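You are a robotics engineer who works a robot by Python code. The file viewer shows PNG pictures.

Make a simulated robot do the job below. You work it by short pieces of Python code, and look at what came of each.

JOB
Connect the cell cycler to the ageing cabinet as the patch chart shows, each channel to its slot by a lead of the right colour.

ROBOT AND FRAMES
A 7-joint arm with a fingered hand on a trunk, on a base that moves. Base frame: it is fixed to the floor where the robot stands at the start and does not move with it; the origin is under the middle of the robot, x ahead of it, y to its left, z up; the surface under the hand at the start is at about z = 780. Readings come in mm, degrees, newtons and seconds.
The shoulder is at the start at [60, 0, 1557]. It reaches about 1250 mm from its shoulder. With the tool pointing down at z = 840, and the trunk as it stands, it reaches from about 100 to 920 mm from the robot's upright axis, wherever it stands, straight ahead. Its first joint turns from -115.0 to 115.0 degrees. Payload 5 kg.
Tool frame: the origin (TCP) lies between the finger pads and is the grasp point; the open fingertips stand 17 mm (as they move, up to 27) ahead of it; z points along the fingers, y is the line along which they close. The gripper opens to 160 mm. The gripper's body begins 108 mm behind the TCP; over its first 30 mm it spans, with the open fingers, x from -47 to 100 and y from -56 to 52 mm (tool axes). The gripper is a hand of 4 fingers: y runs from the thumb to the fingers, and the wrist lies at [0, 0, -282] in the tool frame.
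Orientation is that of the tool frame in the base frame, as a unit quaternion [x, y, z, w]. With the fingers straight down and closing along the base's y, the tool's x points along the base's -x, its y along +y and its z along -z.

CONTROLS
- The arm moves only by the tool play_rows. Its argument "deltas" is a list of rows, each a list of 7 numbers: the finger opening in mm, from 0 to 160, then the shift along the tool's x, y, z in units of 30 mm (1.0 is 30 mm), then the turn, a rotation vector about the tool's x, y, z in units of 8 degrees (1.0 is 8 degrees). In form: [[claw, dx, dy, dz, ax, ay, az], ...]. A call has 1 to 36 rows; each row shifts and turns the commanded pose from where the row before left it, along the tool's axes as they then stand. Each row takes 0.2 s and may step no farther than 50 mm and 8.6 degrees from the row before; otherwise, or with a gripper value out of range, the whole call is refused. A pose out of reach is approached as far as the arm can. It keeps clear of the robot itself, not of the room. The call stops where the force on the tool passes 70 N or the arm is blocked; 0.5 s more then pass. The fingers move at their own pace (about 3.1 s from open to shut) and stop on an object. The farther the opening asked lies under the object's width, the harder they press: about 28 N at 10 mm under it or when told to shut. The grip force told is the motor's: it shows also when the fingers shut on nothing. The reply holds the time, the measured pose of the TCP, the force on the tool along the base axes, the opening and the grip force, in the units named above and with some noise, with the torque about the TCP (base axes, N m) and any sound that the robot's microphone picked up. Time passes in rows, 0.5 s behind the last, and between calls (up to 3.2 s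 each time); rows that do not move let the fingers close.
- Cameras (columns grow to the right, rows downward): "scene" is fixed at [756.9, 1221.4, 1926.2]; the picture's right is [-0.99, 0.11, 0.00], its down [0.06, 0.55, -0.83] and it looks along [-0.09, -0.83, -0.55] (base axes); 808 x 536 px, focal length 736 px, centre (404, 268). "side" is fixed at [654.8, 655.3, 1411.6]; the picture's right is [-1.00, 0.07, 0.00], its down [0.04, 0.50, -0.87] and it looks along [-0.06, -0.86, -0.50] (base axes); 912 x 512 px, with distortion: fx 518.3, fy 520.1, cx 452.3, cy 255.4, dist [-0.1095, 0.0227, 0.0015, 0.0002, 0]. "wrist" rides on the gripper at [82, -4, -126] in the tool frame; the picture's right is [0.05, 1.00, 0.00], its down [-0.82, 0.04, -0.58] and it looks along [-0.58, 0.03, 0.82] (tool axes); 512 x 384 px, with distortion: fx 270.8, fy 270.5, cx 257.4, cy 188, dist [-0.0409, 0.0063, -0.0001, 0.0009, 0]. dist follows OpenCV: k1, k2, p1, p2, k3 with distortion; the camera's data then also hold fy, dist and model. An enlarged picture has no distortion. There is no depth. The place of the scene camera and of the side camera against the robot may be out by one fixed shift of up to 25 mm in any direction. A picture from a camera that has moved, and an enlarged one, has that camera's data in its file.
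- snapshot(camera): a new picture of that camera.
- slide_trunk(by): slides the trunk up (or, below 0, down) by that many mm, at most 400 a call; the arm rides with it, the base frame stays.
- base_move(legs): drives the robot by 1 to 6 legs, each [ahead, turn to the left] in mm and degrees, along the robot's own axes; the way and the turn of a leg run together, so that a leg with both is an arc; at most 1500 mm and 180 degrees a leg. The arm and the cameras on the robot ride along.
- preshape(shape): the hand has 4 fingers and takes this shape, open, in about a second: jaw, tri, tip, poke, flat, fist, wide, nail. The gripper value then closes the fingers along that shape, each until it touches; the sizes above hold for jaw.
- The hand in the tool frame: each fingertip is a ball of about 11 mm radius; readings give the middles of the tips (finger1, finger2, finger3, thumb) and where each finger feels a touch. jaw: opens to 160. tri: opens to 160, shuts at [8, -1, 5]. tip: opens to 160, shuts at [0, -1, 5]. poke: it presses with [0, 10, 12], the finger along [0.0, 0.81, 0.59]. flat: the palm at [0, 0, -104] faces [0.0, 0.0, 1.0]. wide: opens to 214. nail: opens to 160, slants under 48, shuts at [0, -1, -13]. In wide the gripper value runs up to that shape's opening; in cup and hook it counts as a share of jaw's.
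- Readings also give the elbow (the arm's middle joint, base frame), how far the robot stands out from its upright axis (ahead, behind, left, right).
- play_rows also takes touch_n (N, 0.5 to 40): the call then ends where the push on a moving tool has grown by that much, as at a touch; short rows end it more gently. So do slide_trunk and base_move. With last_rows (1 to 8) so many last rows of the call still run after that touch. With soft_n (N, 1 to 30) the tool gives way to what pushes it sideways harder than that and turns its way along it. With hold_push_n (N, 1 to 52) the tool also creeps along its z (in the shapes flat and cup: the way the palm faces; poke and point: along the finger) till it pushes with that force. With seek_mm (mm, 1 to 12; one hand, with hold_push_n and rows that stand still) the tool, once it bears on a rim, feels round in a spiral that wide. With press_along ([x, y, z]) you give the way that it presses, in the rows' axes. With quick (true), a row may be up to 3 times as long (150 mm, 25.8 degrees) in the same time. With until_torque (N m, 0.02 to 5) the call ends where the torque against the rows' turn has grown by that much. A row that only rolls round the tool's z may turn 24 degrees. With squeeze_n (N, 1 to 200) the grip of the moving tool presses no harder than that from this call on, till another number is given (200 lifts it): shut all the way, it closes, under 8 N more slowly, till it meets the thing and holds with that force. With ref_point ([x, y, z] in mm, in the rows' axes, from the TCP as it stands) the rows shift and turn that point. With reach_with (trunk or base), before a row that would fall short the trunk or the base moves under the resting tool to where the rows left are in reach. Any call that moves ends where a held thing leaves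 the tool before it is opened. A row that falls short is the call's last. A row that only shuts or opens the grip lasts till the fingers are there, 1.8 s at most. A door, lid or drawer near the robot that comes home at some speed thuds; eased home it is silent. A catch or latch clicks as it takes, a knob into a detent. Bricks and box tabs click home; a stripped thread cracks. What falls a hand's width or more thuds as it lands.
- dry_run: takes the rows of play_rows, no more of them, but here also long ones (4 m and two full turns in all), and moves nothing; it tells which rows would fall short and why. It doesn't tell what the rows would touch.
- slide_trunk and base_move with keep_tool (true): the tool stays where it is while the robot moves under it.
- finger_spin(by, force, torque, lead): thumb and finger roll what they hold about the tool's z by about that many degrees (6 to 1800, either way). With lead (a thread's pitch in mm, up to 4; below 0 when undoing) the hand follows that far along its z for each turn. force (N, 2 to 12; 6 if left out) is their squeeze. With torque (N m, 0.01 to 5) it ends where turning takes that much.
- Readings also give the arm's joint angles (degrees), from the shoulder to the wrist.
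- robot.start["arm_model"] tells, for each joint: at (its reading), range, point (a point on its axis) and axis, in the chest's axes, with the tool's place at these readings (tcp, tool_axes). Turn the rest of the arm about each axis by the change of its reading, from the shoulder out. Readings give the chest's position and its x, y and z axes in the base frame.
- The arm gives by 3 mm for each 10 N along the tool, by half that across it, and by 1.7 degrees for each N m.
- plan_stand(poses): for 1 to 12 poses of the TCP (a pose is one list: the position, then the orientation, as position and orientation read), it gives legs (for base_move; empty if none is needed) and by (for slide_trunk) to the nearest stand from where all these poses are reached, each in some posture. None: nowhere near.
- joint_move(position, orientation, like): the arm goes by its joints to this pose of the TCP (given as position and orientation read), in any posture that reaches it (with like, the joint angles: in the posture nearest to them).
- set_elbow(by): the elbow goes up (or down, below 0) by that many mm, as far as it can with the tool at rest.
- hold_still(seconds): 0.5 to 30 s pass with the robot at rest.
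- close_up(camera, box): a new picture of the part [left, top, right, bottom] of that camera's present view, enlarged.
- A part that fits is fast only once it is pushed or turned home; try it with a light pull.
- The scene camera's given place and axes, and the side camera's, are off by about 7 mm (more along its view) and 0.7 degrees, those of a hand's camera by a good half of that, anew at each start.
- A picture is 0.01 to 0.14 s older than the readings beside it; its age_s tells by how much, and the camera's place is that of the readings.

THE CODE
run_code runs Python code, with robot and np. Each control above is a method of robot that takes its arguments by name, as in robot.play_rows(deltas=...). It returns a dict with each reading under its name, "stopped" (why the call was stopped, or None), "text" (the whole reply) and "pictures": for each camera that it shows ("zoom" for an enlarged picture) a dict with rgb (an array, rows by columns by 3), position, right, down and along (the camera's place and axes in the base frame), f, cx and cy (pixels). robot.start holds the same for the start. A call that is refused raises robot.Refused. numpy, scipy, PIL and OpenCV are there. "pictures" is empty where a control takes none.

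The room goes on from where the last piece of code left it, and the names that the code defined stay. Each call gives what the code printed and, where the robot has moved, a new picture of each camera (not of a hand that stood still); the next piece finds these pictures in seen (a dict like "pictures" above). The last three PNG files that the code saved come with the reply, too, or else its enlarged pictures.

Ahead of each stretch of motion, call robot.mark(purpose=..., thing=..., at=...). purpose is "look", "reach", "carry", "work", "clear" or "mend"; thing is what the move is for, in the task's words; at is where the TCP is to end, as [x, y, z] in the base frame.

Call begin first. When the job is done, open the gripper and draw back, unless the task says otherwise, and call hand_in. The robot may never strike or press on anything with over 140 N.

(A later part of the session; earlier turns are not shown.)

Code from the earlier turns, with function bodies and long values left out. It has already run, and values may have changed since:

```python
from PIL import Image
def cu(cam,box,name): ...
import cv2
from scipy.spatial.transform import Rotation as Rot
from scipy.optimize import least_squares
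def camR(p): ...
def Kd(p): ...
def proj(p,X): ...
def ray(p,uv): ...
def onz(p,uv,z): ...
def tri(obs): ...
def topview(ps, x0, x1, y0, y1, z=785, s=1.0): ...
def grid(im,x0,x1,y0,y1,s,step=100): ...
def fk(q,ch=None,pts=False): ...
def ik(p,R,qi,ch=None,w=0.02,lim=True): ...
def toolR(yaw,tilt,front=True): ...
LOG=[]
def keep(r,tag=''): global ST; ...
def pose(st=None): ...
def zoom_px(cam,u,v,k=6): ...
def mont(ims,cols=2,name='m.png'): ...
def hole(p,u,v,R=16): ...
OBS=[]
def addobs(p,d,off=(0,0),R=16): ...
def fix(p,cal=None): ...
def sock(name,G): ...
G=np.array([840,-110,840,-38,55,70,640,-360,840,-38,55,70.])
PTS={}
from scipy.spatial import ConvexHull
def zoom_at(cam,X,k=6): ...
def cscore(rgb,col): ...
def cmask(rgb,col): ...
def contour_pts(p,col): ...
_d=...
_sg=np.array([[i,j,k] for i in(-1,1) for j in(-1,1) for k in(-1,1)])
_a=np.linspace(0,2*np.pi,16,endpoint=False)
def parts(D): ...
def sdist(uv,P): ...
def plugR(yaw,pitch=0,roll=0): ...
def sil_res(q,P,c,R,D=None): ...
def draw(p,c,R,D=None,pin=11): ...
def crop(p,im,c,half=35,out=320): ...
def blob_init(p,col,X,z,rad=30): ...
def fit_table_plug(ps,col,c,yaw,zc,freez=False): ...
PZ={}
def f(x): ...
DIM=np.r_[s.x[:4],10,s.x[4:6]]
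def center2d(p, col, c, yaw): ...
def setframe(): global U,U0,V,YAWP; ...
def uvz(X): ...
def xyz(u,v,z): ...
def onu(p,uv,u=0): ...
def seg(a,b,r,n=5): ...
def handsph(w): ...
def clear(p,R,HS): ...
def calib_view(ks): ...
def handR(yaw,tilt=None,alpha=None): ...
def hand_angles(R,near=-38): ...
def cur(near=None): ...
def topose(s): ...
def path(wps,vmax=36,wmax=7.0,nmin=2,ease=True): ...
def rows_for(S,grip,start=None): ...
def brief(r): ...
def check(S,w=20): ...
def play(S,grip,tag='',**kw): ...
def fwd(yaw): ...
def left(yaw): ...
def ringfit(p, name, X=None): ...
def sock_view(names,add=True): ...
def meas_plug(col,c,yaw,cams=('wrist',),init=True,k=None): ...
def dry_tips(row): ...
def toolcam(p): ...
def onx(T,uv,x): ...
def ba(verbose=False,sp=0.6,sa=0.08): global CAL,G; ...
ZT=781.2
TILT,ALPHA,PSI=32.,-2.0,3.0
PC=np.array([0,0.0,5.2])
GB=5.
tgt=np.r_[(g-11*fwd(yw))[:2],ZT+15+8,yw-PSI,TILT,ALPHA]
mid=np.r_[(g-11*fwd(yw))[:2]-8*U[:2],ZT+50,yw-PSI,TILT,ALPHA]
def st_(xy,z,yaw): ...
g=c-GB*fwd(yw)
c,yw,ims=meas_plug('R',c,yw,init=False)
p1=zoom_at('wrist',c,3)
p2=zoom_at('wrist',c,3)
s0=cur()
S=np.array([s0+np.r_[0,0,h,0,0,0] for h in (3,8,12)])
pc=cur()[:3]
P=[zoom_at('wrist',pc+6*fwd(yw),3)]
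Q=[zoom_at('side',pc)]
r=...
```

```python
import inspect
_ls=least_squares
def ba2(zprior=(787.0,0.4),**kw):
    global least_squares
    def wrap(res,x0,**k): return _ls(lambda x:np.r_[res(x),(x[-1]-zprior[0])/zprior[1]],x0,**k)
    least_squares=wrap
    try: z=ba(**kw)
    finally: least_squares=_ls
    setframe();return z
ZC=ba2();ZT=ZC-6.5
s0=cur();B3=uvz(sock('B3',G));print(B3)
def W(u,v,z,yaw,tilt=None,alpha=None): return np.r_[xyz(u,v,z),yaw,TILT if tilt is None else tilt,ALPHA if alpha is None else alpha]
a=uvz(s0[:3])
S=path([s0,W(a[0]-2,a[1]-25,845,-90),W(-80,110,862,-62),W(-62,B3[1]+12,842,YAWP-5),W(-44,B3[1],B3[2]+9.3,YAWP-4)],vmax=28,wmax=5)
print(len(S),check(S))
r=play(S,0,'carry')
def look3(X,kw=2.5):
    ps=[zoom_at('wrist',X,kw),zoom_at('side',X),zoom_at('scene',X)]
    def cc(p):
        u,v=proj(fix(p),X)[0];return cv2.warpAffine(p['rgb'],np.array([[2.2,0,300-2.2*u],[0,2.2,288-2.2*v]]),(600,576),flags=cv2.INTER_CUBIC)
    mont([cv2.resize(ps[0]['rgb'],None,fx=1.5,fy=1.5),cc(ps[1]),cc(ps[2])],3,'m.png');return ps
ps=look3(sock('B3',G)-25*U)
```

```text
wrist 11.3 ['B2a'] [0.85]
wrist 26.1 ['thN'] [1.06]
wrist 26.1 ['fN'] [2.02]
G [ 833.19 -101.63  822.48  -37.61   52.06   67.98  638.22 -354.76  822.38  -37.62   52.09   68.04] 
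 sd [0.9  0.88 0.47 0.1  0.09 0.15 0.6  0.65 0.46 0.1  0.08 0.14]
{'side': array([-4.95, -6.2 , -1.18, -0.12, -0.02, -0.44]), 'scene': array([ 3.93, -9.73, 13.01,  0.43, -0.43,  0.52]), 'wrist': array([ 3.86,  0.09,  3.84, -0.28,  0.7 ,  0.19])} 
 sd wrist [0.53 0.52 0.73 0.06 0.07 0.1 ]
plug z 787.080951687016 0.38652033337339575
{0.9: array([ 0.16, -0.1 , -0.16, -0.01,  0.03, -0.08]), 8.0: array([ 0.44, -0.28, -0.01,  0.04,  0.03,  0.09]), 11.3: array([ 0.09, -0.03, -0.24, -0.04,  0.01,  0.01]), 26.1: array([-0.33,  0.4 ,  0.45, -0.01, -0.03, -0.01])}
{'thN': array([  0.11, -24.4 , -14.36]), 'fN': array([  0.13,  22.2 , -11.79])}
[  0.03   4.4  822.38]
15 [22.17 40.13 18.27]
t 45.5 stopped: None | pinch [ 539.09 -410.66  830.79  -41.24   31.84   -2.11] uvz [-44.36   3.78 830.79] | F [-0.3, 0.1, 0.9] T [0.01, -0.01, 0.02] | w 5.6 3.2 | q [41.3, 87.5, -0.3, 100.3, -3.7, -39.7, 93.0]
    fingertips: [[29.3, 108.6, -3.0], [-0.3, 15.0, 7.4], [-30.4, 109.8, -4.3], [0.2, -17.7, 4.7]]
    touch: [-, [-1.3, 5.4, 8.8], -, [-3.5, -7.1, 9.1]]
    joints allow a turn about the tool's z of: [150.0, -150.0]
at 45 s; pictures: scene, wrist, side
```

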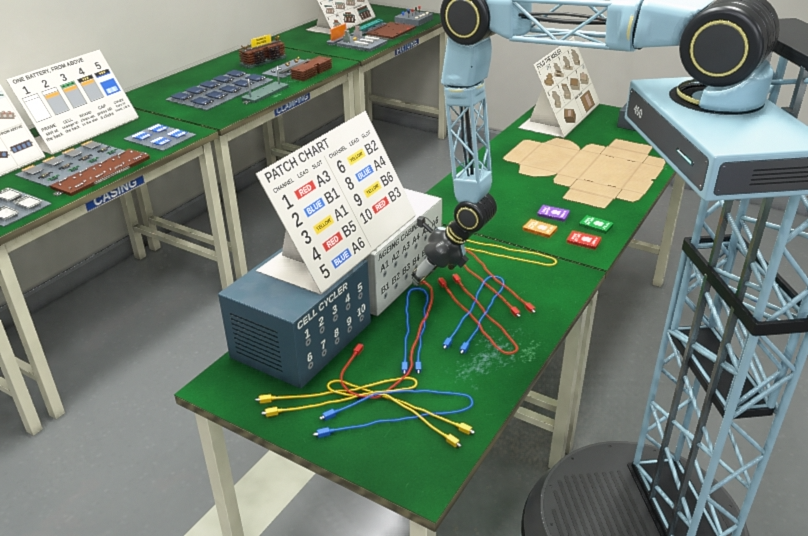

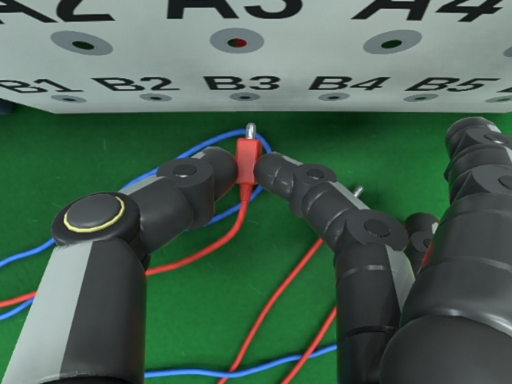

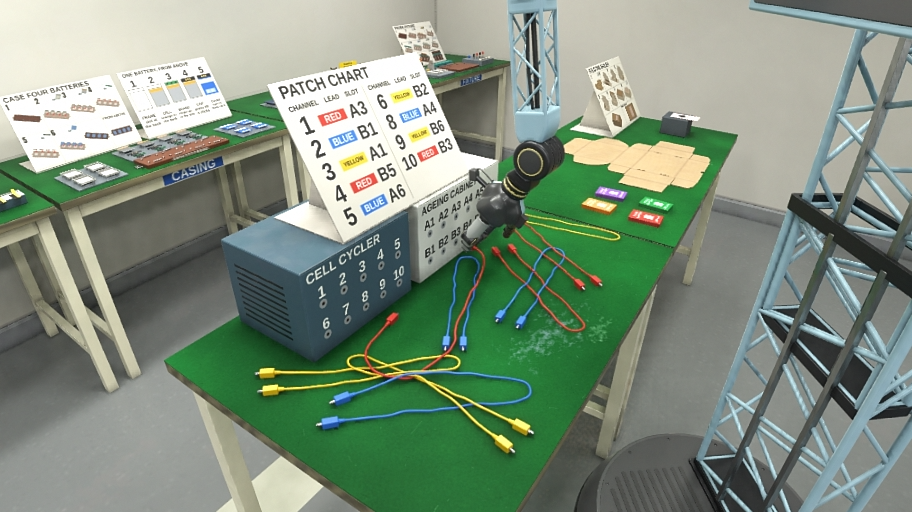

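```python
PIN=11.0
def tipsW(st=None):
    st=st or ST;tp,tR=pose(st);return np.array(st['fingertips'])@tR.T+tp
def occl(q,P,st):
    # contour points that lie on the pinch fingers' outlines
    tp,tR=pose(st);f=np.array(st['fingertips']);m=np.zeros(len(P),bool)
    for a,b,r_ in [(f[1],f[1]+[0,20,-21],11.3),(f[3],f[3]+[0,-13,-26],13.8),(f[3]+[0,-13,-26],f[3]+[0,-36,-60],16)]:
        for t in np.linspace(0,1,5):
            X=tp+tR@(a+(b-a)*t);u=proj(q,X)[0];m|=np.hypot(*(P-u).T)<r_*q['f']/((X-q['position'])@q['along'])
    return m
def fit_hand(ps,col,x0,st=None):
    st=st or ST;Q=[fix(p) for p in ps];CP=[contour_pts(p,col) for p in ps];CP=[P[~occl(q,P,st)] for q,P in zip(Q,CP)]
    x=np.array(x0,float);x0=x.copy()
    for band,fs in ((5,2),(2.5,.7),(1.2,.3),(.8,.2)):
        Ps=[P[np.abs(sil_res(q,P,x[:3],plugR(*x[3:])))<band] if len(P) else P for q,P in zip(Q,CP)];Ps=[P[::max(1,len(P)//200)] for P in Ps]
        f=lambda y:np.concatenate([sil_res(q,P,y[:3],plugR(*y[3:])) for q,P in zip(Q,Ps) if len(P)]+[(y-x0)*[.03,.03,.05,.005,.005,.01]])
        s=least_squares(f,x,loss='cauchy',f_scale=fs);x=s.x
    return x,[len(P) for P in Ps],float(np.median(np.abs(s.fun)))
def show(ps,X,x=None,marks=(),name='v.png',half=32):
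    out=[]
    for p in ps:
        q=fix(p);u,v=proj(q,X)[0];s=half*q['f']/((X-q['position'])@q['along']);k=600/(2*s)
        im=cv2.warpAffine(p['rgb'],np.array([[k,0,300-k*u],[0,k,300-k*v]]),(600,600),flags=cv2.INTER_CUBIC)
        p2=dict(p,rgb=im,f=p['f']*k,cx=k*(p['cx']-u)+300,cy=k*(p['cy']-v)+300)
        if x is not None: im=draw(p2,x[:3],plugR(*x[3:]))
        for M in marks:
            a,b=proj(fix(p2),M)[0];cv2.drawMarker(im,(int(round(a)),int(round(b))),(255,0,255),cv2.MARKER_CROSS,9,1)
        out.append(im);p['big']=p2
    mont(out,3,name)
s0=cur();c0=s0[:3]+GB*fwd(s0[3]+3)-[0,0,9.3]
x,n,m=fit_hand(ps,'R',np.r_[c0,s0[3]+3,0,0]);print(uvz(x[:3]),x[3:],n,m,'pinch',uvz(s0[:3]))
tip=x[:3]+plugR(*x[3:])[:,0]*(13+PIN);print('tip',uvz(tip))
uv,Xs,r_,e,im=ringfit(zoom_at('wrist',sock('B3',G),5),'B3');print('hole',uvz(Xs),r_,e)
show(ps,sock('B3',G)-22*U,x,[sock('B3',G)])
```

```text
[-38.03   3.19 824.27] [-42.59   4.01  -9.18] [290, 74, 65] 0.08059983182884821 pinch [-44.36   3.78 830.79]
tip [-14.18   1.11 825.95]
hole [  0.03   5.06 819.24] 3.2814841812627824 0.03575093025955702
at 45 s; pictures: v.png
```

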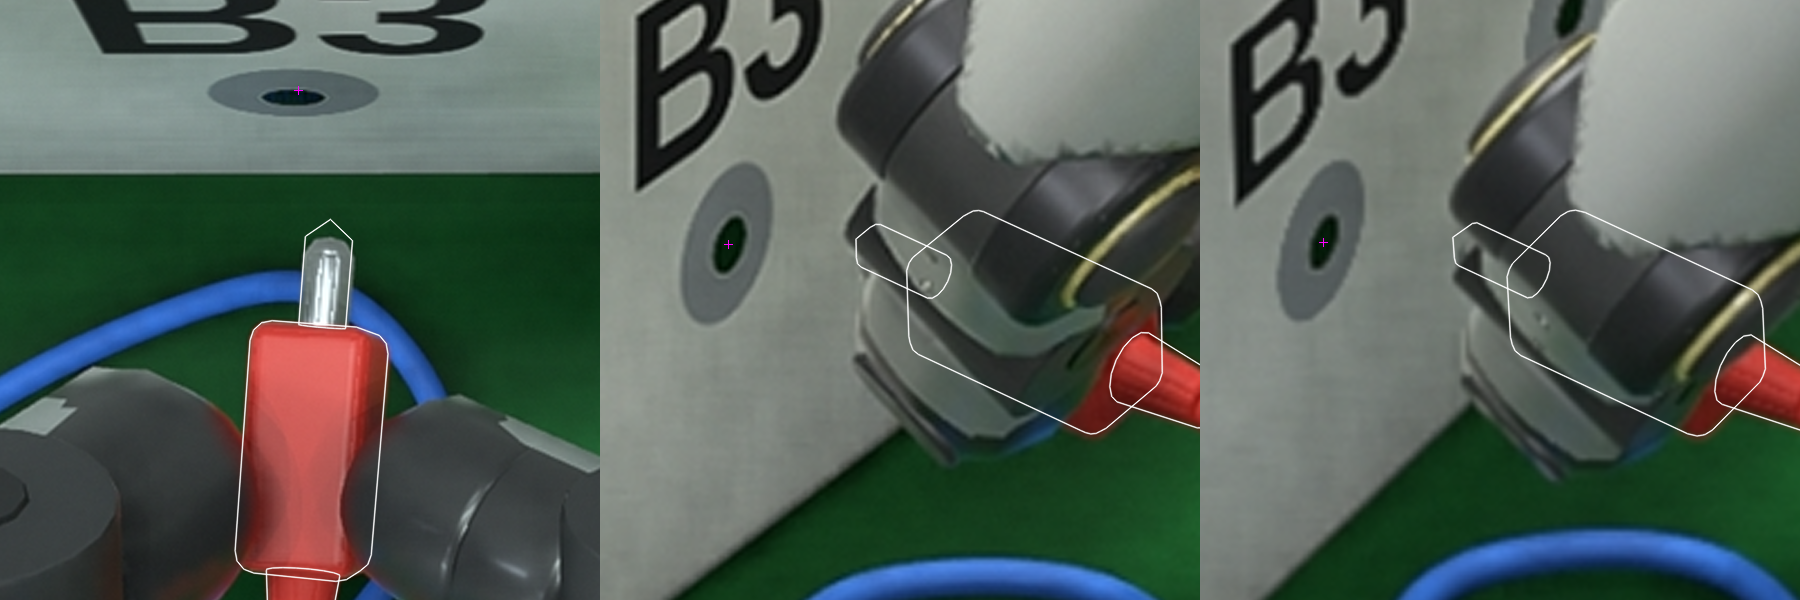

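```python
def pintip(p,c,R,dbg=False):
    # image point of the pin's end and two points on its axis
    q=fix(p);a=proj(q,c+R[:,0]*15)[0];b=proj(q,c+R[:,0]*22)[0];d=(b-a)/np.linalg.norm(b-a);n=np.array([-d[1],d[0]])
    k=q['f']/((c+R[:,0]*20-q['position'])@q['along'])
    s=np.arange(-6,4,.05);t=np.arange(-5,5.01,.05)
    UV=b+(s[:,None,None]*d+t[None,:,None]*n)*k
    im=cv2.remap(p['rgb'].astype(np.float32),UV[...,0].astype(np.float32),UV[...,1].astype(np.float32),cv2.INTER_CUBIC,borderMode=cv2.BORDER_REPLICATE)
    L=np.median(im[:,(t<-3.6)],1);Rr=np.median(im[:,(t>3.6)],1)
    D=np.minimum(np.linalg.norm(im-L[:,None],axis=2),np.linalg.norm(im-Rr[:,None],axis=2))
    D=np.clip(D/45,0,1)
    SS,TT=np.meshgrid(s,t,indexing='ij')
    def mod(x):
        dd=np.hypot(np.maximum(SS-(x[0]-x[2]),0),TT-x[1])-x[2];return 1/(1+np.exp(dd/.1))
    best=min(((np.abs(mod([s0_,t0,2.5])-D)[::3,::3].mean(),s0_,t0) for s0_ in np.arange(-3,3,.5) for t0 in(-.8,-.4,0,.4,.8)))
    sol=least_squares(lambda x:np.r_[(mod(x)-D)[::2,::2].ravel(),(x[2]-2.5)*5],[best[1],best[2],2.5])
    x=sol.x;ctr=b+((x[0]-x[2])*d+x[1]*n)*k
    return ctr,x[2],float(np.abs(sol.fun).mean())
cal=[(p1,'R',c,yw)]+[(p,PZ[n][1],PTS[n],PZ[n][3]) for p,n,_ in OBS if p['cam']=='wrist' and n in('R3a','R3b','B3a','B3b') and p['st']['clock']==8.0]
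data=[]
for p,col,c_,y_ in cal:
    c_,y_,m,Ps=fit_table_plug([p],col,c_,y_,ZC);ctr,rr,e=pintip(p,c_,plugR(y_))
    P=Ps[0];P=P[~occl(fix(p),P,p['st'])] if p is p1 else P
    data.append((p,P,c_,y_));X=onz(fix(p),ctr,ZC)[0];print(col,'ball centre of pin',(X-c_)@plugR(y_),rr,e,m)
def f(x):
    D=np.r_[x[0],x[1],x[1],x[2],10,x[3:5]]
    return np.concatenate([sil_res(fix(p),P,np.r_[x[5+3*i:7+3*i],ZC],plugR(x[7+3*i]),D)*(3 if i==0 else 1) for i,(p,P,c_,y_) in enumerate(data)])
s=least_squares(f,np.r_[26,13,2,4,2.9,np.concatenate([np.r_[d[2][:2],d[3]] for d in data])],loss='cauchy',f_scale=.15);print(s.x[:5],np.median(np.abs(s.fun)),DIM)
```

```text
R ball centre of pin [20.26 -0.47  0.  ] 2.316893362201114 0.06175494761679756 0.051071799212562004
R ball centre of pin [19.87 -0.02  0.  ] 2.6162446069823546 0.0695411155761293 0.024753669805796463
R ball centre of pin [19.89  0.02  0.  ] 2.7577291461848707 0.05723627796105142 0.023018678007731254
B ball centre of pin [19.77  0.02  0.  ] 2.9190781680389044 0.06084021015720701 0.11522097930740478
B ball centre of pin [19.86  0.02  0.  ] 2.820704805908544 0.05512663451410109 0.08672146994381623
[26.35 13.3   2.41  4.02  2.82] 0.04044048904269594 [26.11 13.11 13.25  2.17 10.    4.    2.91]
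at 45 s; pictures: none, as the robot has not moved
```

```python
DIM=np.array([26.25,13.22,13.22,2.3,10,4.02,2.85]);PIN=9.5;PINC=20.05
def draw(p,c,R,D=None,pin=None):
    D=DIM if D is None else D
    q=fix(p);im=p['rgb'].copy()
    pn=np.r_[np.c_[np.full(16,D[0]/2),2.5*np.cos(_a),2.5*np.sin(_a)],(2.5*_d[None]*_sg[:,None]).reshape(-1,3)+[PINC,0,0]]
    for X in list(parts(D))+[pn]:
        uv=proj(q,X@R.T+c);h=uv[ConvexHull(uv).vertices]
        cv2.polylines(im,[np.round(h*16).astype(np.int32)],True,(255,255,255),1,cv2.LINE_AA,4)
    return im
def fit_held(ps,col,x0,st=None,usepin=True,prior=(.03,.03,.05,.005,.005,.01)):
    st=st or ST;x,n,m=fit_hand(ps,col,x0,st);x0=np.array(x0,float)
    Q=[fix(p) for p in ps];CP=[contour_pts(p,col) for p in ps];CP=[P[~occl(q,P,st)] for q,P in zip(Q,CP)]
    R=plugR(*x[3:]);q=Q[0];k=q['f']/((x[:3]-q['position'])@q['along'])
    a=proj(q,x[:3]+R[:,0]*15)[0];b=proj(q,x[:3]+R[:,0]*22)[0];d=(b-a)/np.linalg.norm(b-a);nn=np.array([-d[1],d[0]])
    ctr,rr,e=pintip(ps[0],x[:3],R);ctr=ctr+d*(rr-2.5)*k
    wp=(1.0 if usepin and e<0.16 else 0.0)
    for it in range(2):
        Ps=[P[np.abs(sil_res(q_,P,x[:3],plugR(*x[3:])))<.7] if len(P) else P for q_,P in zip(Q,CP)];Ps=[P[::max(1,len(P)//200)] for P in Ps]
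        def f(y):
            Ry=plugR(*y[3:]);o=[sil_res(q_,P,y[:3],Ry)*(1 if i==0 else .5) for i,(q_,P) in enumerate(zip(Q,Ps)) if len(P)]
            et=(proj(q,y[:3]+Ry[:,0]*PINC)[0]-ctr)/k
            return np.concatenate(o+[np.repeat([et@d*wp,et@nn*wp*.5],25),(y-x0)*prior])
        s=least_squares(f,x,loss='soft_l1',f_scale=.1);x=s.x
    tip=x[:3]+plugR(*x[3:])[:,0]*(13+PIN)
    print('held: centre',uvz(x[:3]),'yaw/pitch/roll',x[3:]-[YAWP,0,0],'tip',uvz(tip),'pin r,e',round(rr,2),round(e,2),'pin res',s.fun[-56:-6:25],'n',[len(P) for P in Ps],'res',round(float(np.median(np.abs(s.fun))),3))
    return x,tip
pw=zoom_at('wrist',x[:3],3.5)
for use in ([pw],[pw,ps[1],ps[2]]):
    x1,tip=fit_held(use,'R',x)
show([pw,ps[1],ps[2]],x1[:3],x1,name='v.png',half=28)
ims=sock_view(['B2','B3','B4','A2','A3','A4'],add=False)
```

```text
held: centre [-39.12   3.18 833.45] yaw/pitch/roll [-6.03  6.8   1.05] tip [-16.91   0.83 836.11] pin r,e 2.66 0.05 pin res [ 0.79 -0.01] n [316] res 0.068
held: centre [-38.13   3.17 824.11] yaw/pitch/roll [-5.19  3.35 -9.76] tip [-15.76   1.13 825.43] pin r,e 2.82 0.05 pin res [ 0.04 -0.04] n [205, 73, 65] res 0.047
B2 [ 0.    1.51 -2.88] r 3.26 e 0.04
B3 [ 0.    0.66 -3.07] r 3.26 e 0.05
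B4 [ 0.   -0.35 -3.33] r 3.27 e 0.06
A2 [ 0.    1.53 -1.73] r 3.3 e 0.05
A3 [ 0.    0.64 -1.88] r 3.31 e 0.03
A4 [ 0.   -0.44 -2.05] r 3.32 e 0.03
at 45 s; pictures: v.png
```

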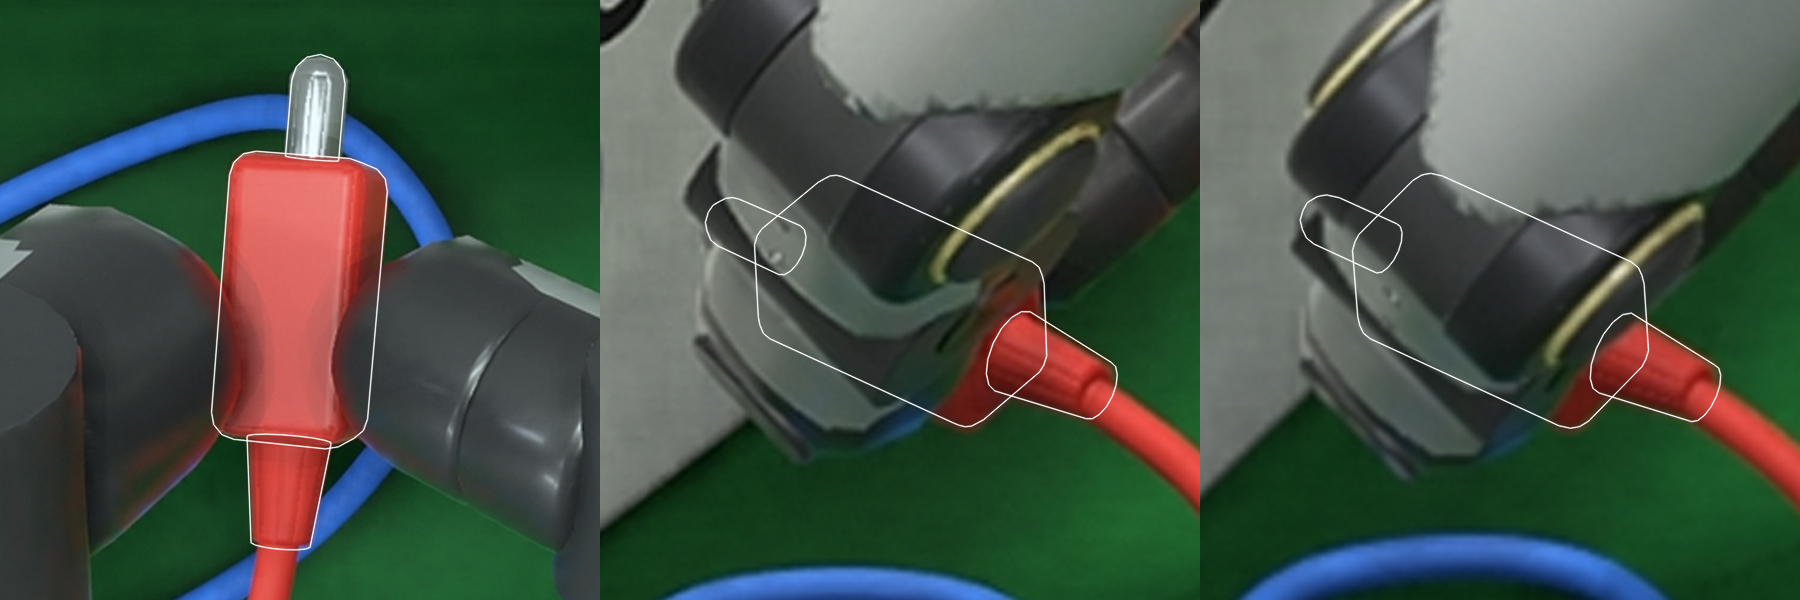

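```python
def tip_state(tipW,ang,tip_t):
    # hand state that puts the pin tip (tool point tip_t) at tipW
    R=handR(*ang);return np.r_[tipW-R@tip_t+R@PC,ang]
def spare_u(s,f=(30,109,-3.5)):
    p,R=topose(s);return uvz(p+R@np.array(f))[0]+11.5
tp,tR=pose();tip_t=tR.T@(tip-tp);print(tip_t)
hole_=np.array([-0.8,5.05,822.0])
s0=cur();ang=np.array([YAWP-6,32.,-1.5])
S=[tip_state(xyz(*(hole_+[u,dv,dz+.4])),s0[3:]+(ang-s0[3:])*k,tip_t) for u,dv,dz,k in [(-11,-2,1.5,.5),(-6,0,0,1),(-3,0,0,1),(-1,0,0,1),(.5,0,0,1),(2,0,0,1),(3.5,0,0,1),(5,0,0,1),(6,0,0,1)]]
print([round(spare_u(s),1) for s in S],check(S))
r=play(S,0,'feed',touch_n=2.0)
pw=zoom_at('wrist',sock('B3',G)-16*U,3);ps=[pw,zoom_at('side',sock('B3',G)-16*U),zoom_at('scene',sock('B3',G)-16*U)]
def moved(x,st0,st1=None):
    p0,R0=pose(st0);p1_,R1=pose(st1);R=R1@R0.T
    e=Rot.from_matrix(R@plugR(*x[3:])).as_euler('ZYX',degrees=True)
    return np.r_[p1_+R@(x[:3]-p0),e[0],-e[1],e[2]]
x2,tip2=fit_held(ps,'R',moved(x1,LOG[-2][1]),usepin=False)
show(ps,x2[:3]+8*U,x2,name='v.png',half=28)
```

```text
[21.57  1.56 24.85]
[np.float64(-15.4), np.float64(-12.9), np.float64(-9.9), np.float64(-7.9), np.float64(-6.4), np.float64(-4.9), np.float64(-3.4), np.float64(-1.9), np.float64(-0.9)] [ 6.37 19.99 31.71]
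t 46.8 stopped: stopped in row 4: the held thing left the tool; the commanded pose is now the measured one | pinch [ 553.1  -415.11  828.7   -43.82   32.16   -1.59] uvz [-30.55   8.81 828.7 ] | F [-0.4, 0.0, 0.0] T [0.01, 0.02, 0.02] | w 0.0 3.1 | q [39.5, 87.9, -0.2, 98.8, 1.0, -38.9, 93.0]
    fingertips: [[29.6, 123.8, -14.2], [-0.3, 10.2, 7.2], [-30.0, 124.5, -14.3], [-0.5, -10.7, 5.0]]
    joints allow a turn about the tool's z of: [150.0, -150.0]
held: centre [-30.49  -1.76 817.47] yaw/pitch/roll [-44.21  -1.96 -11.67] tip [-14.37 -17.44 816.69] pin r,e 2.57 0.06 pin res [ 0. -0.] n [144, 25, 4] res 0.04
at 47 s; pictures: scene, wrist, side, v.png
```

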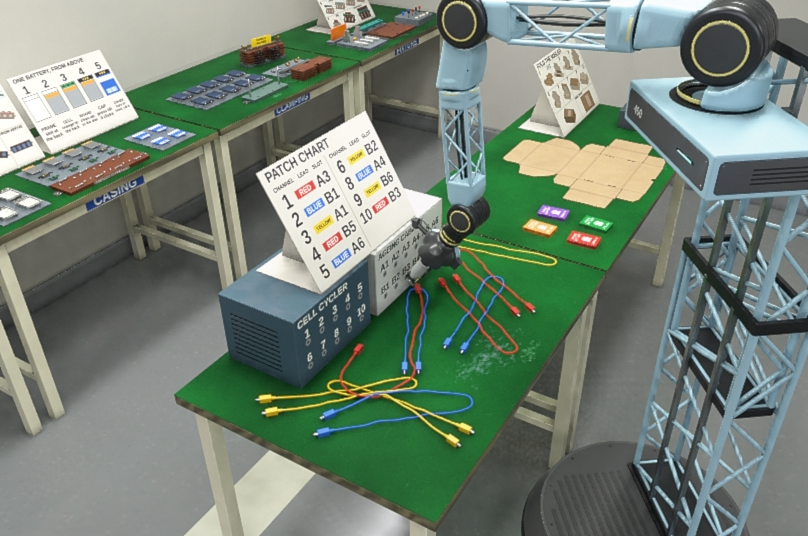

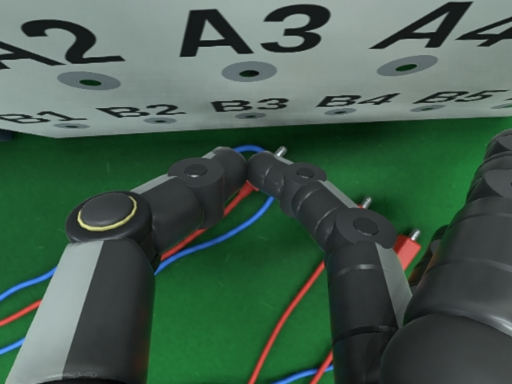

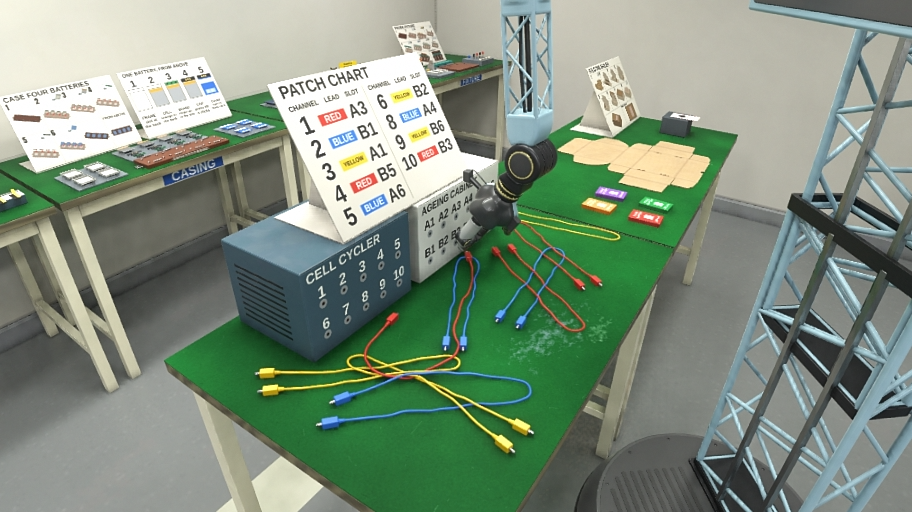

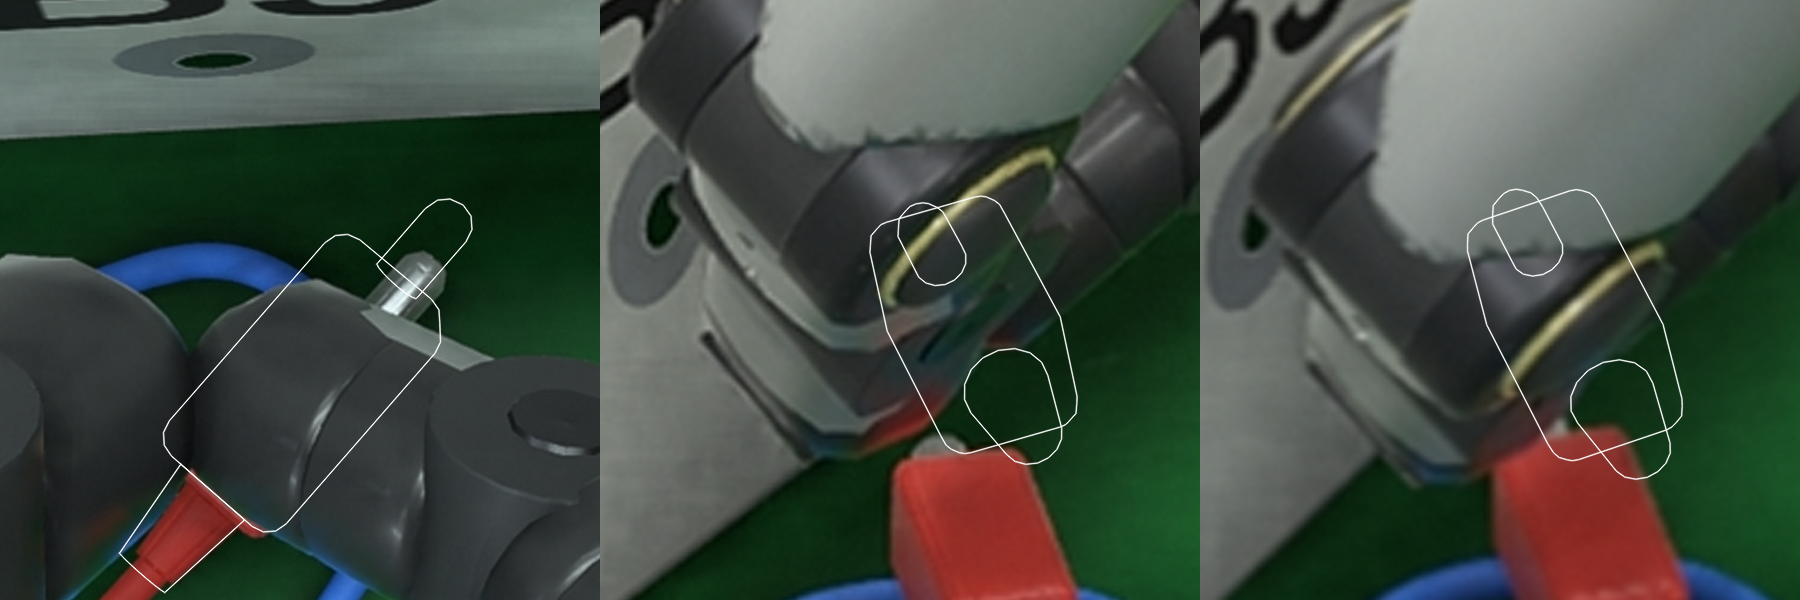

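```python
def overview(name='top.png',u0=-480,u1=40,v0=-400,v1=720,s=1.5,z=None):
    # top view in the panel frame (panel at the top, robot at the bottom), from enlarged side-camera tiles
    z=ZT+4 if z is None else z
    tiles=[]
    for box in ([225,320,445,445],[380,370,600,495],[380,270,600,395],[440,190,660,315],[330,255,490,345],[400,225,560,315]):
        p=robot.close_up(camera='side',box=box)['pictures']['zoom'];p['cam']='side';tiles.append(fix(p))
    full=fix(dict(robot.snapshot(camera='side')['pictures']['side'],cam='side'))
    H=int((u1-u0)*s);Wd=int((v1-v0)*s)
    UU,VV=np.meshgrid(u1-(np.arange(H)+.5)/s,v1-(np.arange(Wd)+.5)/s,indexing='ij')
    P=(UU.reshape(-1,1)+U0)*U+VV.reshape(-1,1)*V+[0,0,z];out=np.zeros((H,Wd,3),np.uint8)
    for p in [full]+tiles:
        uv=proj(p,P).astype(np.float32);h,w=p['rgb'].shape[:2]
        im=cv2.remap(p['rgb'],uv[:,0].reshape(H,Wd),uv[:,1].reshape(H,Wd),cv2.INTER_CUBIC)
        m=((uv[:,0]>1)&(uv[:,0]<w-2)&(uv[:,1]>1)&(uv[:,1]<h-2)).reshape(H,Wd);out[m]=im[m]
    o2=grid(out,u0,u1,v0,v1,s);out=cv2.addWeighted(out,.45,o2,.55,0)
    Image.fromarray(out).save(name)
overview()
X=xyz(-38,0,ZC)
mont([zoom_at('side',X)['rgb'],zoom_at('scene',X)['rgb']],2,'v.png')
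```

```text
at 47 s; pictures: top.png, v.png
```

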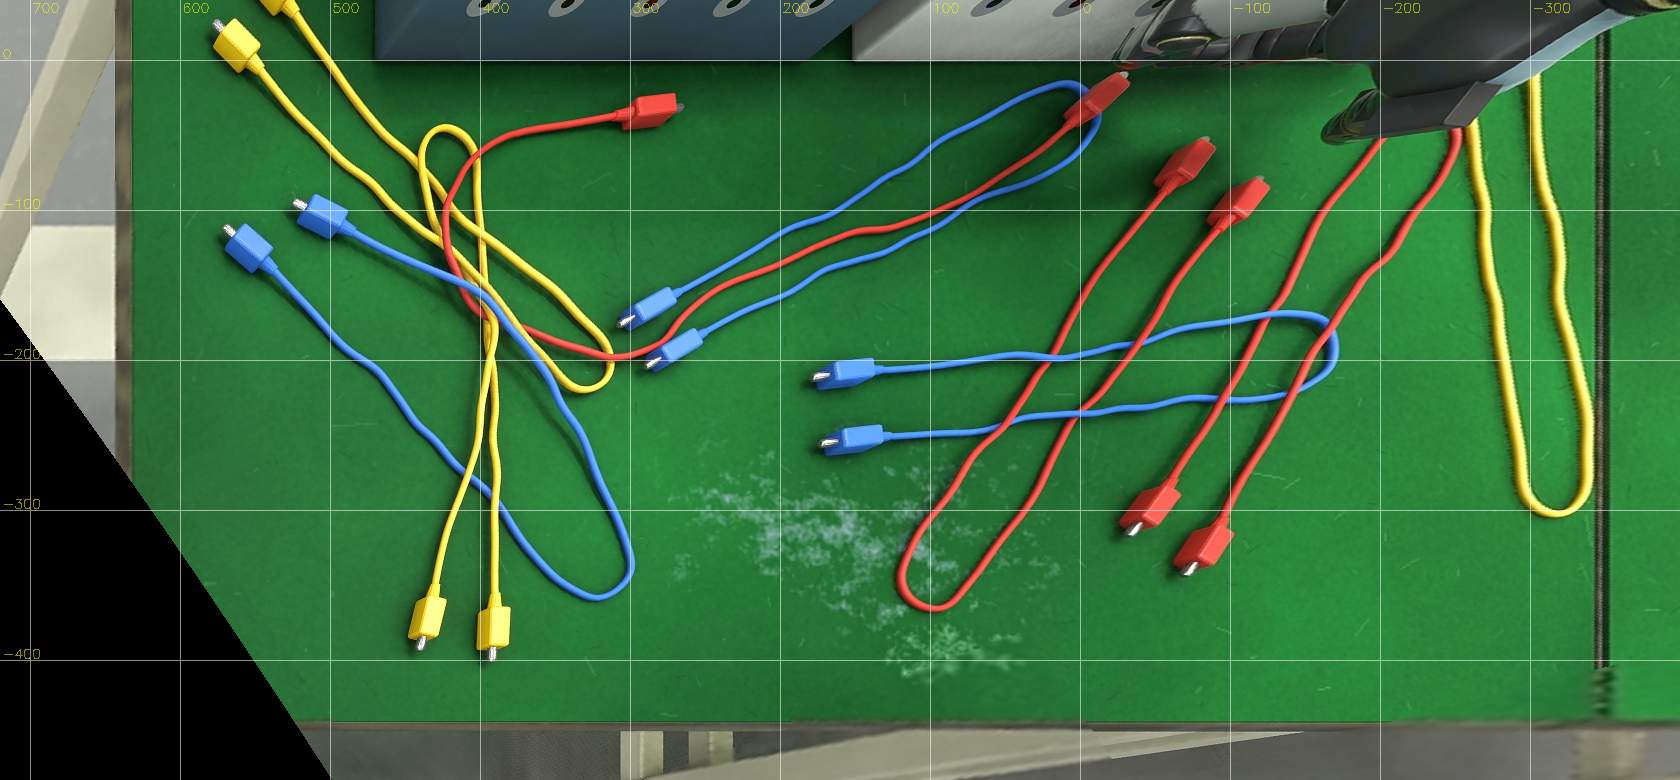

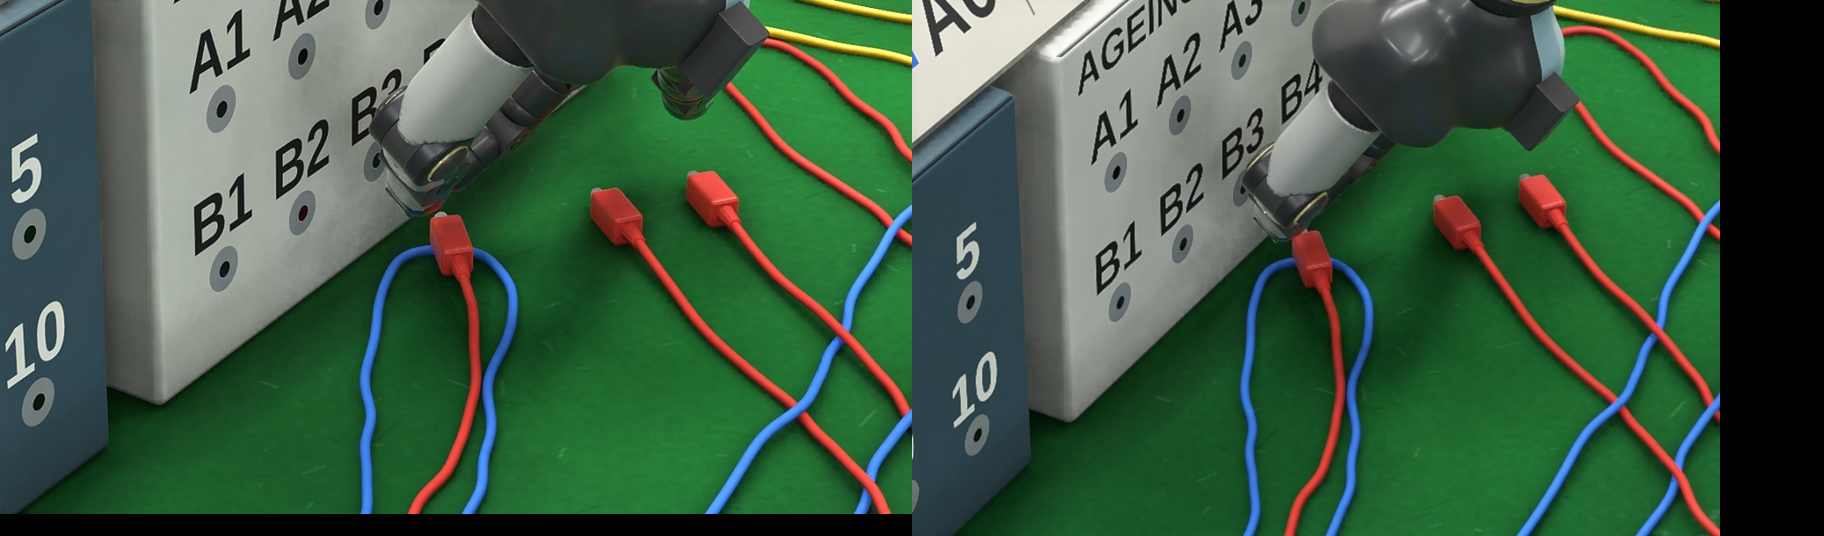

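```python
def fit6(ps,col,x0,prior=(.01,.01,.01,.002,.002,.004),st=None):
    Q=[fix(p) for p in ps];CP=[contour_pts(p,col) for p in ps]
    if st is not None: CP=[P[~occl(q,P,st)] for q,P in zip(Q,CP)]
    x=np.array(x0,float);x0=x.copy()
    for band,fs in ((5,2),(2.5,.7),(1.2,.3),(.8,.2)):
        Ps=[P[np.abs(sil_res(q,P,x[:3],plugR(*x[3:])))<band] if len(P) else P for q,P in zip(Q,CP)];Ps=[P[::max(1,len(P)//200)] for P in Ps]
        f=lambda y:np.concatenate([sil_res(q,P,y[:3],plugR(*y[3:])) for q,P in zip(Q,Ps) if len(P)]+[(y-x0)*prior])
        s=least_squares(f,x,loss='cauchy',f_scale=fs);x=s.x
    print('fit6',uvz(x[:3]),'above flat',round(x[2]-ZC,1),'yaw,pitch,roll',x[3:]-[YAWP,0,0],[len(P) for P in Ps],round(float(np.median(np.abs(s.fun))),3))
    return x
X=xyz(-27,-10,ZC+3);ps=[zoom_at('wrist',X,3),zoom_at('side',X),zoom_at('scene',X)]
X=blob_init(ps[1],'R',X,ZC+3)
xb=fit6(ps,'R',np.r_[X,YAWP-42,0,0],st=ST)
show(ps,xb[:3],xb,half=35)
```

```text
fit6 [-32.12  -2.16 790.57] above flat 3.5 yaw,pitch,roll [-44.98   5.05  -3.05] [141, 218, 184] 0.111
at 47 s; pictures: v.png
```

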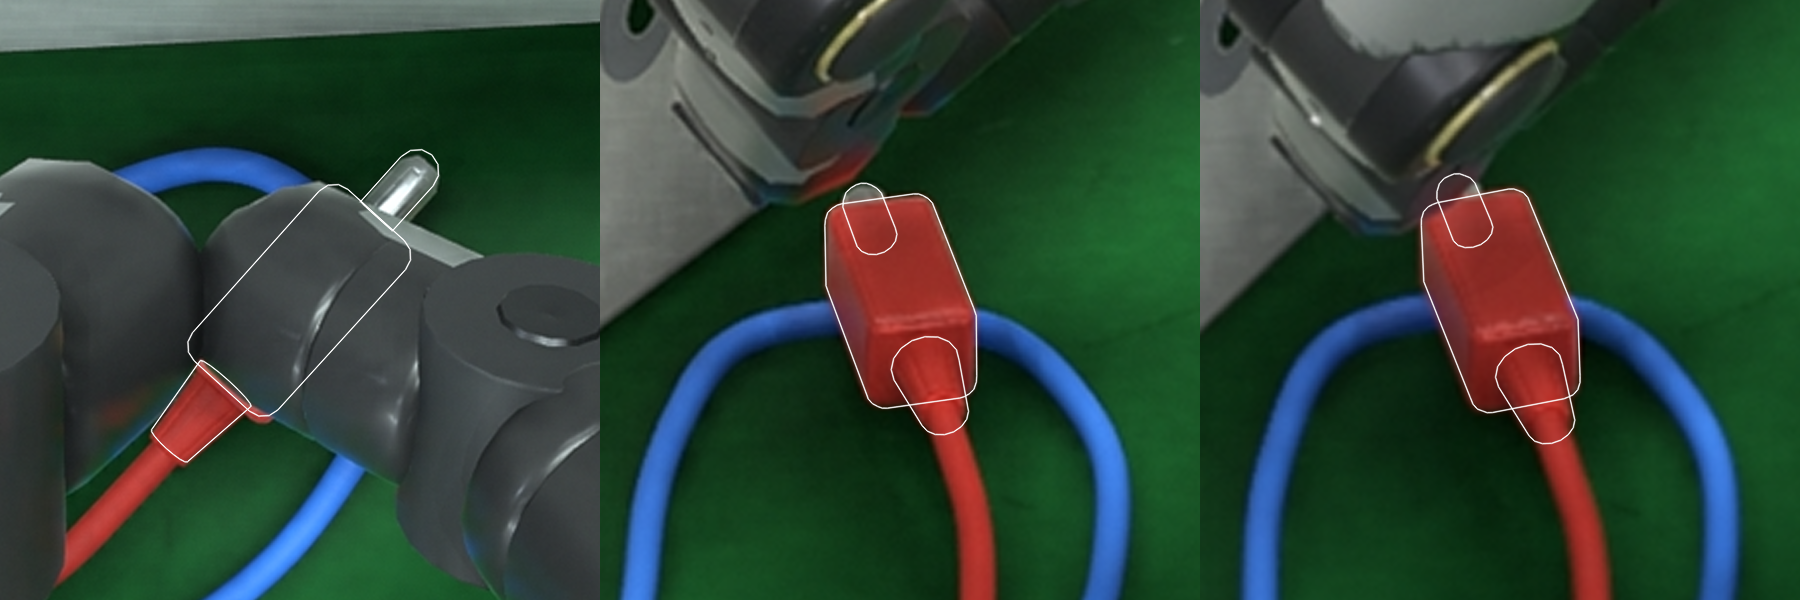

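```python
def handR(yaw,tilt=None,rho=None):
    tilt=TILT if tilt is None else tilt;rho=ALPHA if rho is None else rho
    return Rot.from_euler('ZX',[yaw,-rho],degrees=True).as_matrix()@toolR(0,tilt)
def hand_angles(R,near=-38):
    y=R[:,1];rho=np.degrees(np.arcsin(y[2]));yaw=np.degrees(np.arctan2(y[0],-y[1]));yaw=(yaw-near+180)%360-180+near
    return np.array([yaw,np.degrees(np.arcsin(R[:,2]@fwd(yaw))),rho])
print(hand_angles(handR(-80,58,3)),cur())
def handsph(w):
    h=w/2+11
    S=seg((30,30,-115),(30,124,-14),12,8)+seg((-30,30,-115),(-30,124,-14),12,8)
    k=max(0,h-20)
    S+=seg((0,30,-115),(0,55+.3*k,-56),15)+seg((0,55+.3*k,-56),(0,40+.7*k,-17),13,4)+seg((0,40+.7*k,-17),(0,h,6),11.5,3)
    S+=seg((0,-35,-130),(0,-57-.35*k,-56),19)+seg((0,-57-.35*k,-56),(0,-33-.75*k,-21),16,4)+seg((0,-33-.75*k,-21),(0,-h-1,5),14,3)
    S+=[np.array([x,y,-135,35]) for x in(-25,20) for y in(-22,22)]+[np.array([92,0,-137,18])]+seg((0,0,-170),(0,0,-282),48)
    return np.array(S)
TILT,ALPHA=58.,5.
robot.mark(purpose='mend',thing='red lead plug that slipped out',at=xb[:3].tolist())
g=xb[:3]-5*fwd(xb[3])
s0=cur();tgt=np.r_[(g-4*fwd(xb[3]))[:2],ZT+13+14,xb[3]+2,TILT,ALPHA]
mid=(s0+tgt)/2;mid[:3]=xyz(-46,10,830)
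S=path([s0,mid,tgt],vmax=14,wmax=5.5);print(len(S),[check([s]) for s in S[::2]],check(S[-1:]))
r=play(S,20,'down',squeeze_n=4);print(tgt-cur())
ps=[zoom_at('wrist',xb[:3],2.5),zoom_at('side',xb[:3]),zoom_at('scene',xb[:3])]
xb=fit6(ps,'R',xb,st=ST);show(ps,xb[:3],xb,half=40)
```

```text
[-80.  58.   3.] [ 553.1  -415.11  828.7   -42.97   32.17   -1.35]
11 [array([16.26, 35.33, 33.69]), array([21.94, 55.63, 34.05]), array([23.56, 71.47, 33.77]), array([20.18, 78.24, 29.84]), array([14.05, 78.31, 17.97]), array([ 9.66, 76.65, 10.6 ])] [ 9.66 76.65 10.6 ]
t 49.4 stopped: None | pinch [ 542.96 -411.9   808.07  -80.81   58.17    5.21] uvz [-40.54   5.16 808.07] | F [0.3, -0.2, 0.2] T [-0.01, 0.02, 0.01] | w 19.6 0.2 | q [25.9, 101.3, 5.4, 83.6, 56.7, -65.4, 85.2]
    fingertips: [[29.9, 121.2, -11.8], [0.6, 20.8, 5.7], [-29.6, 125.1, -15.7], [0.5, -22.9, 3.0]]
    joints allow a turn about the tool's z of: [80.0, -270.0]
[ 1.04 -2.01 -0.49  0.21 -0.17 -0.21]
fit6 [-30.84  -2.39 787.43] above flat 0.3 yaw,pitch,roll [-45.22   6.62  -0.12] [387, 0, 0] 0.037
at 49 s; pictures: scene, wrist, side, v.png
```

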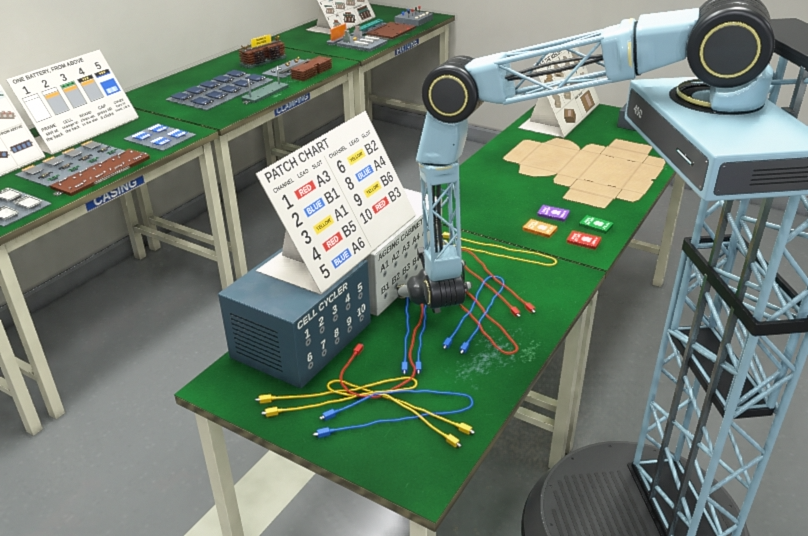

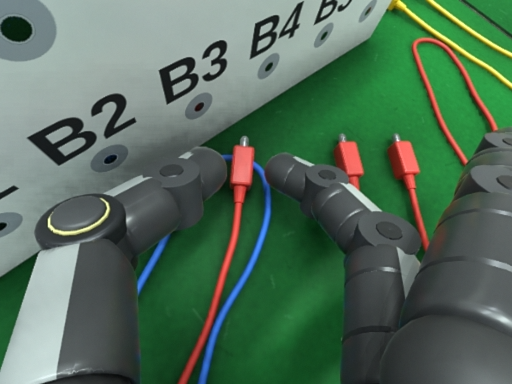

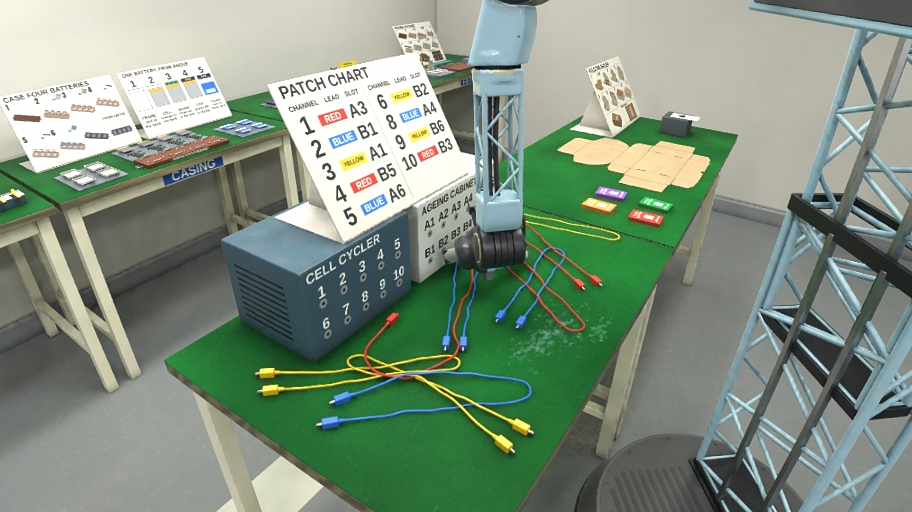

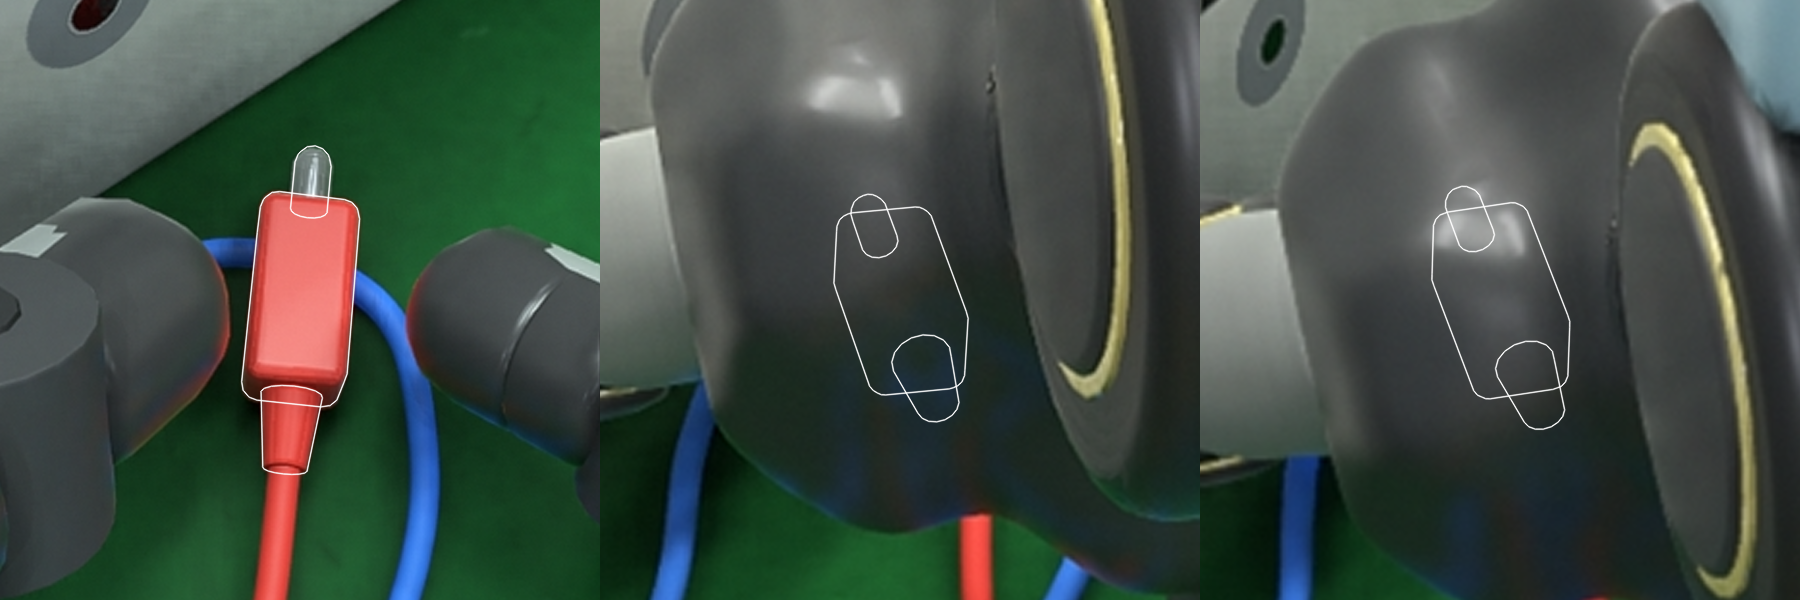

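```python
q=fix(ps[0]);cb=onz(q,proj(q,xb[:3])[0],790.2)[0];yb=xb[3]
g=cb-5*fwd(yb);s0=cur()
S=np.array([np.r_[g[:2],ZT+13+h,yb+1,TILT,ro] for h,ro in [(10,4),(7,3),(5,2.5),(3,2),(1,2),(-1,2),(-3,2)]])
r=play(S,20,'touch',touch_n=7)
print('tip heights',tipsW()[:,2]-ZT)
p1=zoom_at('wrist',cb,2.5);Image.fromarray(cv2.resize(p1['rgb'],None,fx=1.6,fy=1.6)).save('v.png')
```

```text
t 51.1 stopped: stopped in row 5: the force on the tool changed by as much as was asked; the commanded pose now lies on the row's line, as far along as the tool got | pinch [ 546.2  -417.97  799.63  -81.59   57.74    3.07] uvz [-34.27   2.33 799.63] | F [1.0, 0.1, 4.4] T [0.06, 0.54, -0.05] | w 19.6 0.1 | q [26.6, 102.1, 5.6, 82.1, 55.8, -64.7, 86.8]
    fingertips: [[29.9, 121.2, -11.8], [0.6, 20.8, 5.7], [-29.6, 125.1, -15.7], [0.5, -22.9, 3.0]]
    joints allow a turn about the tool's z of: [70.0, -270.0]
tip heights [59.84 20.4  11.89 19.42]
at 51 s; pictures: scene, wrist, side, v.png
```

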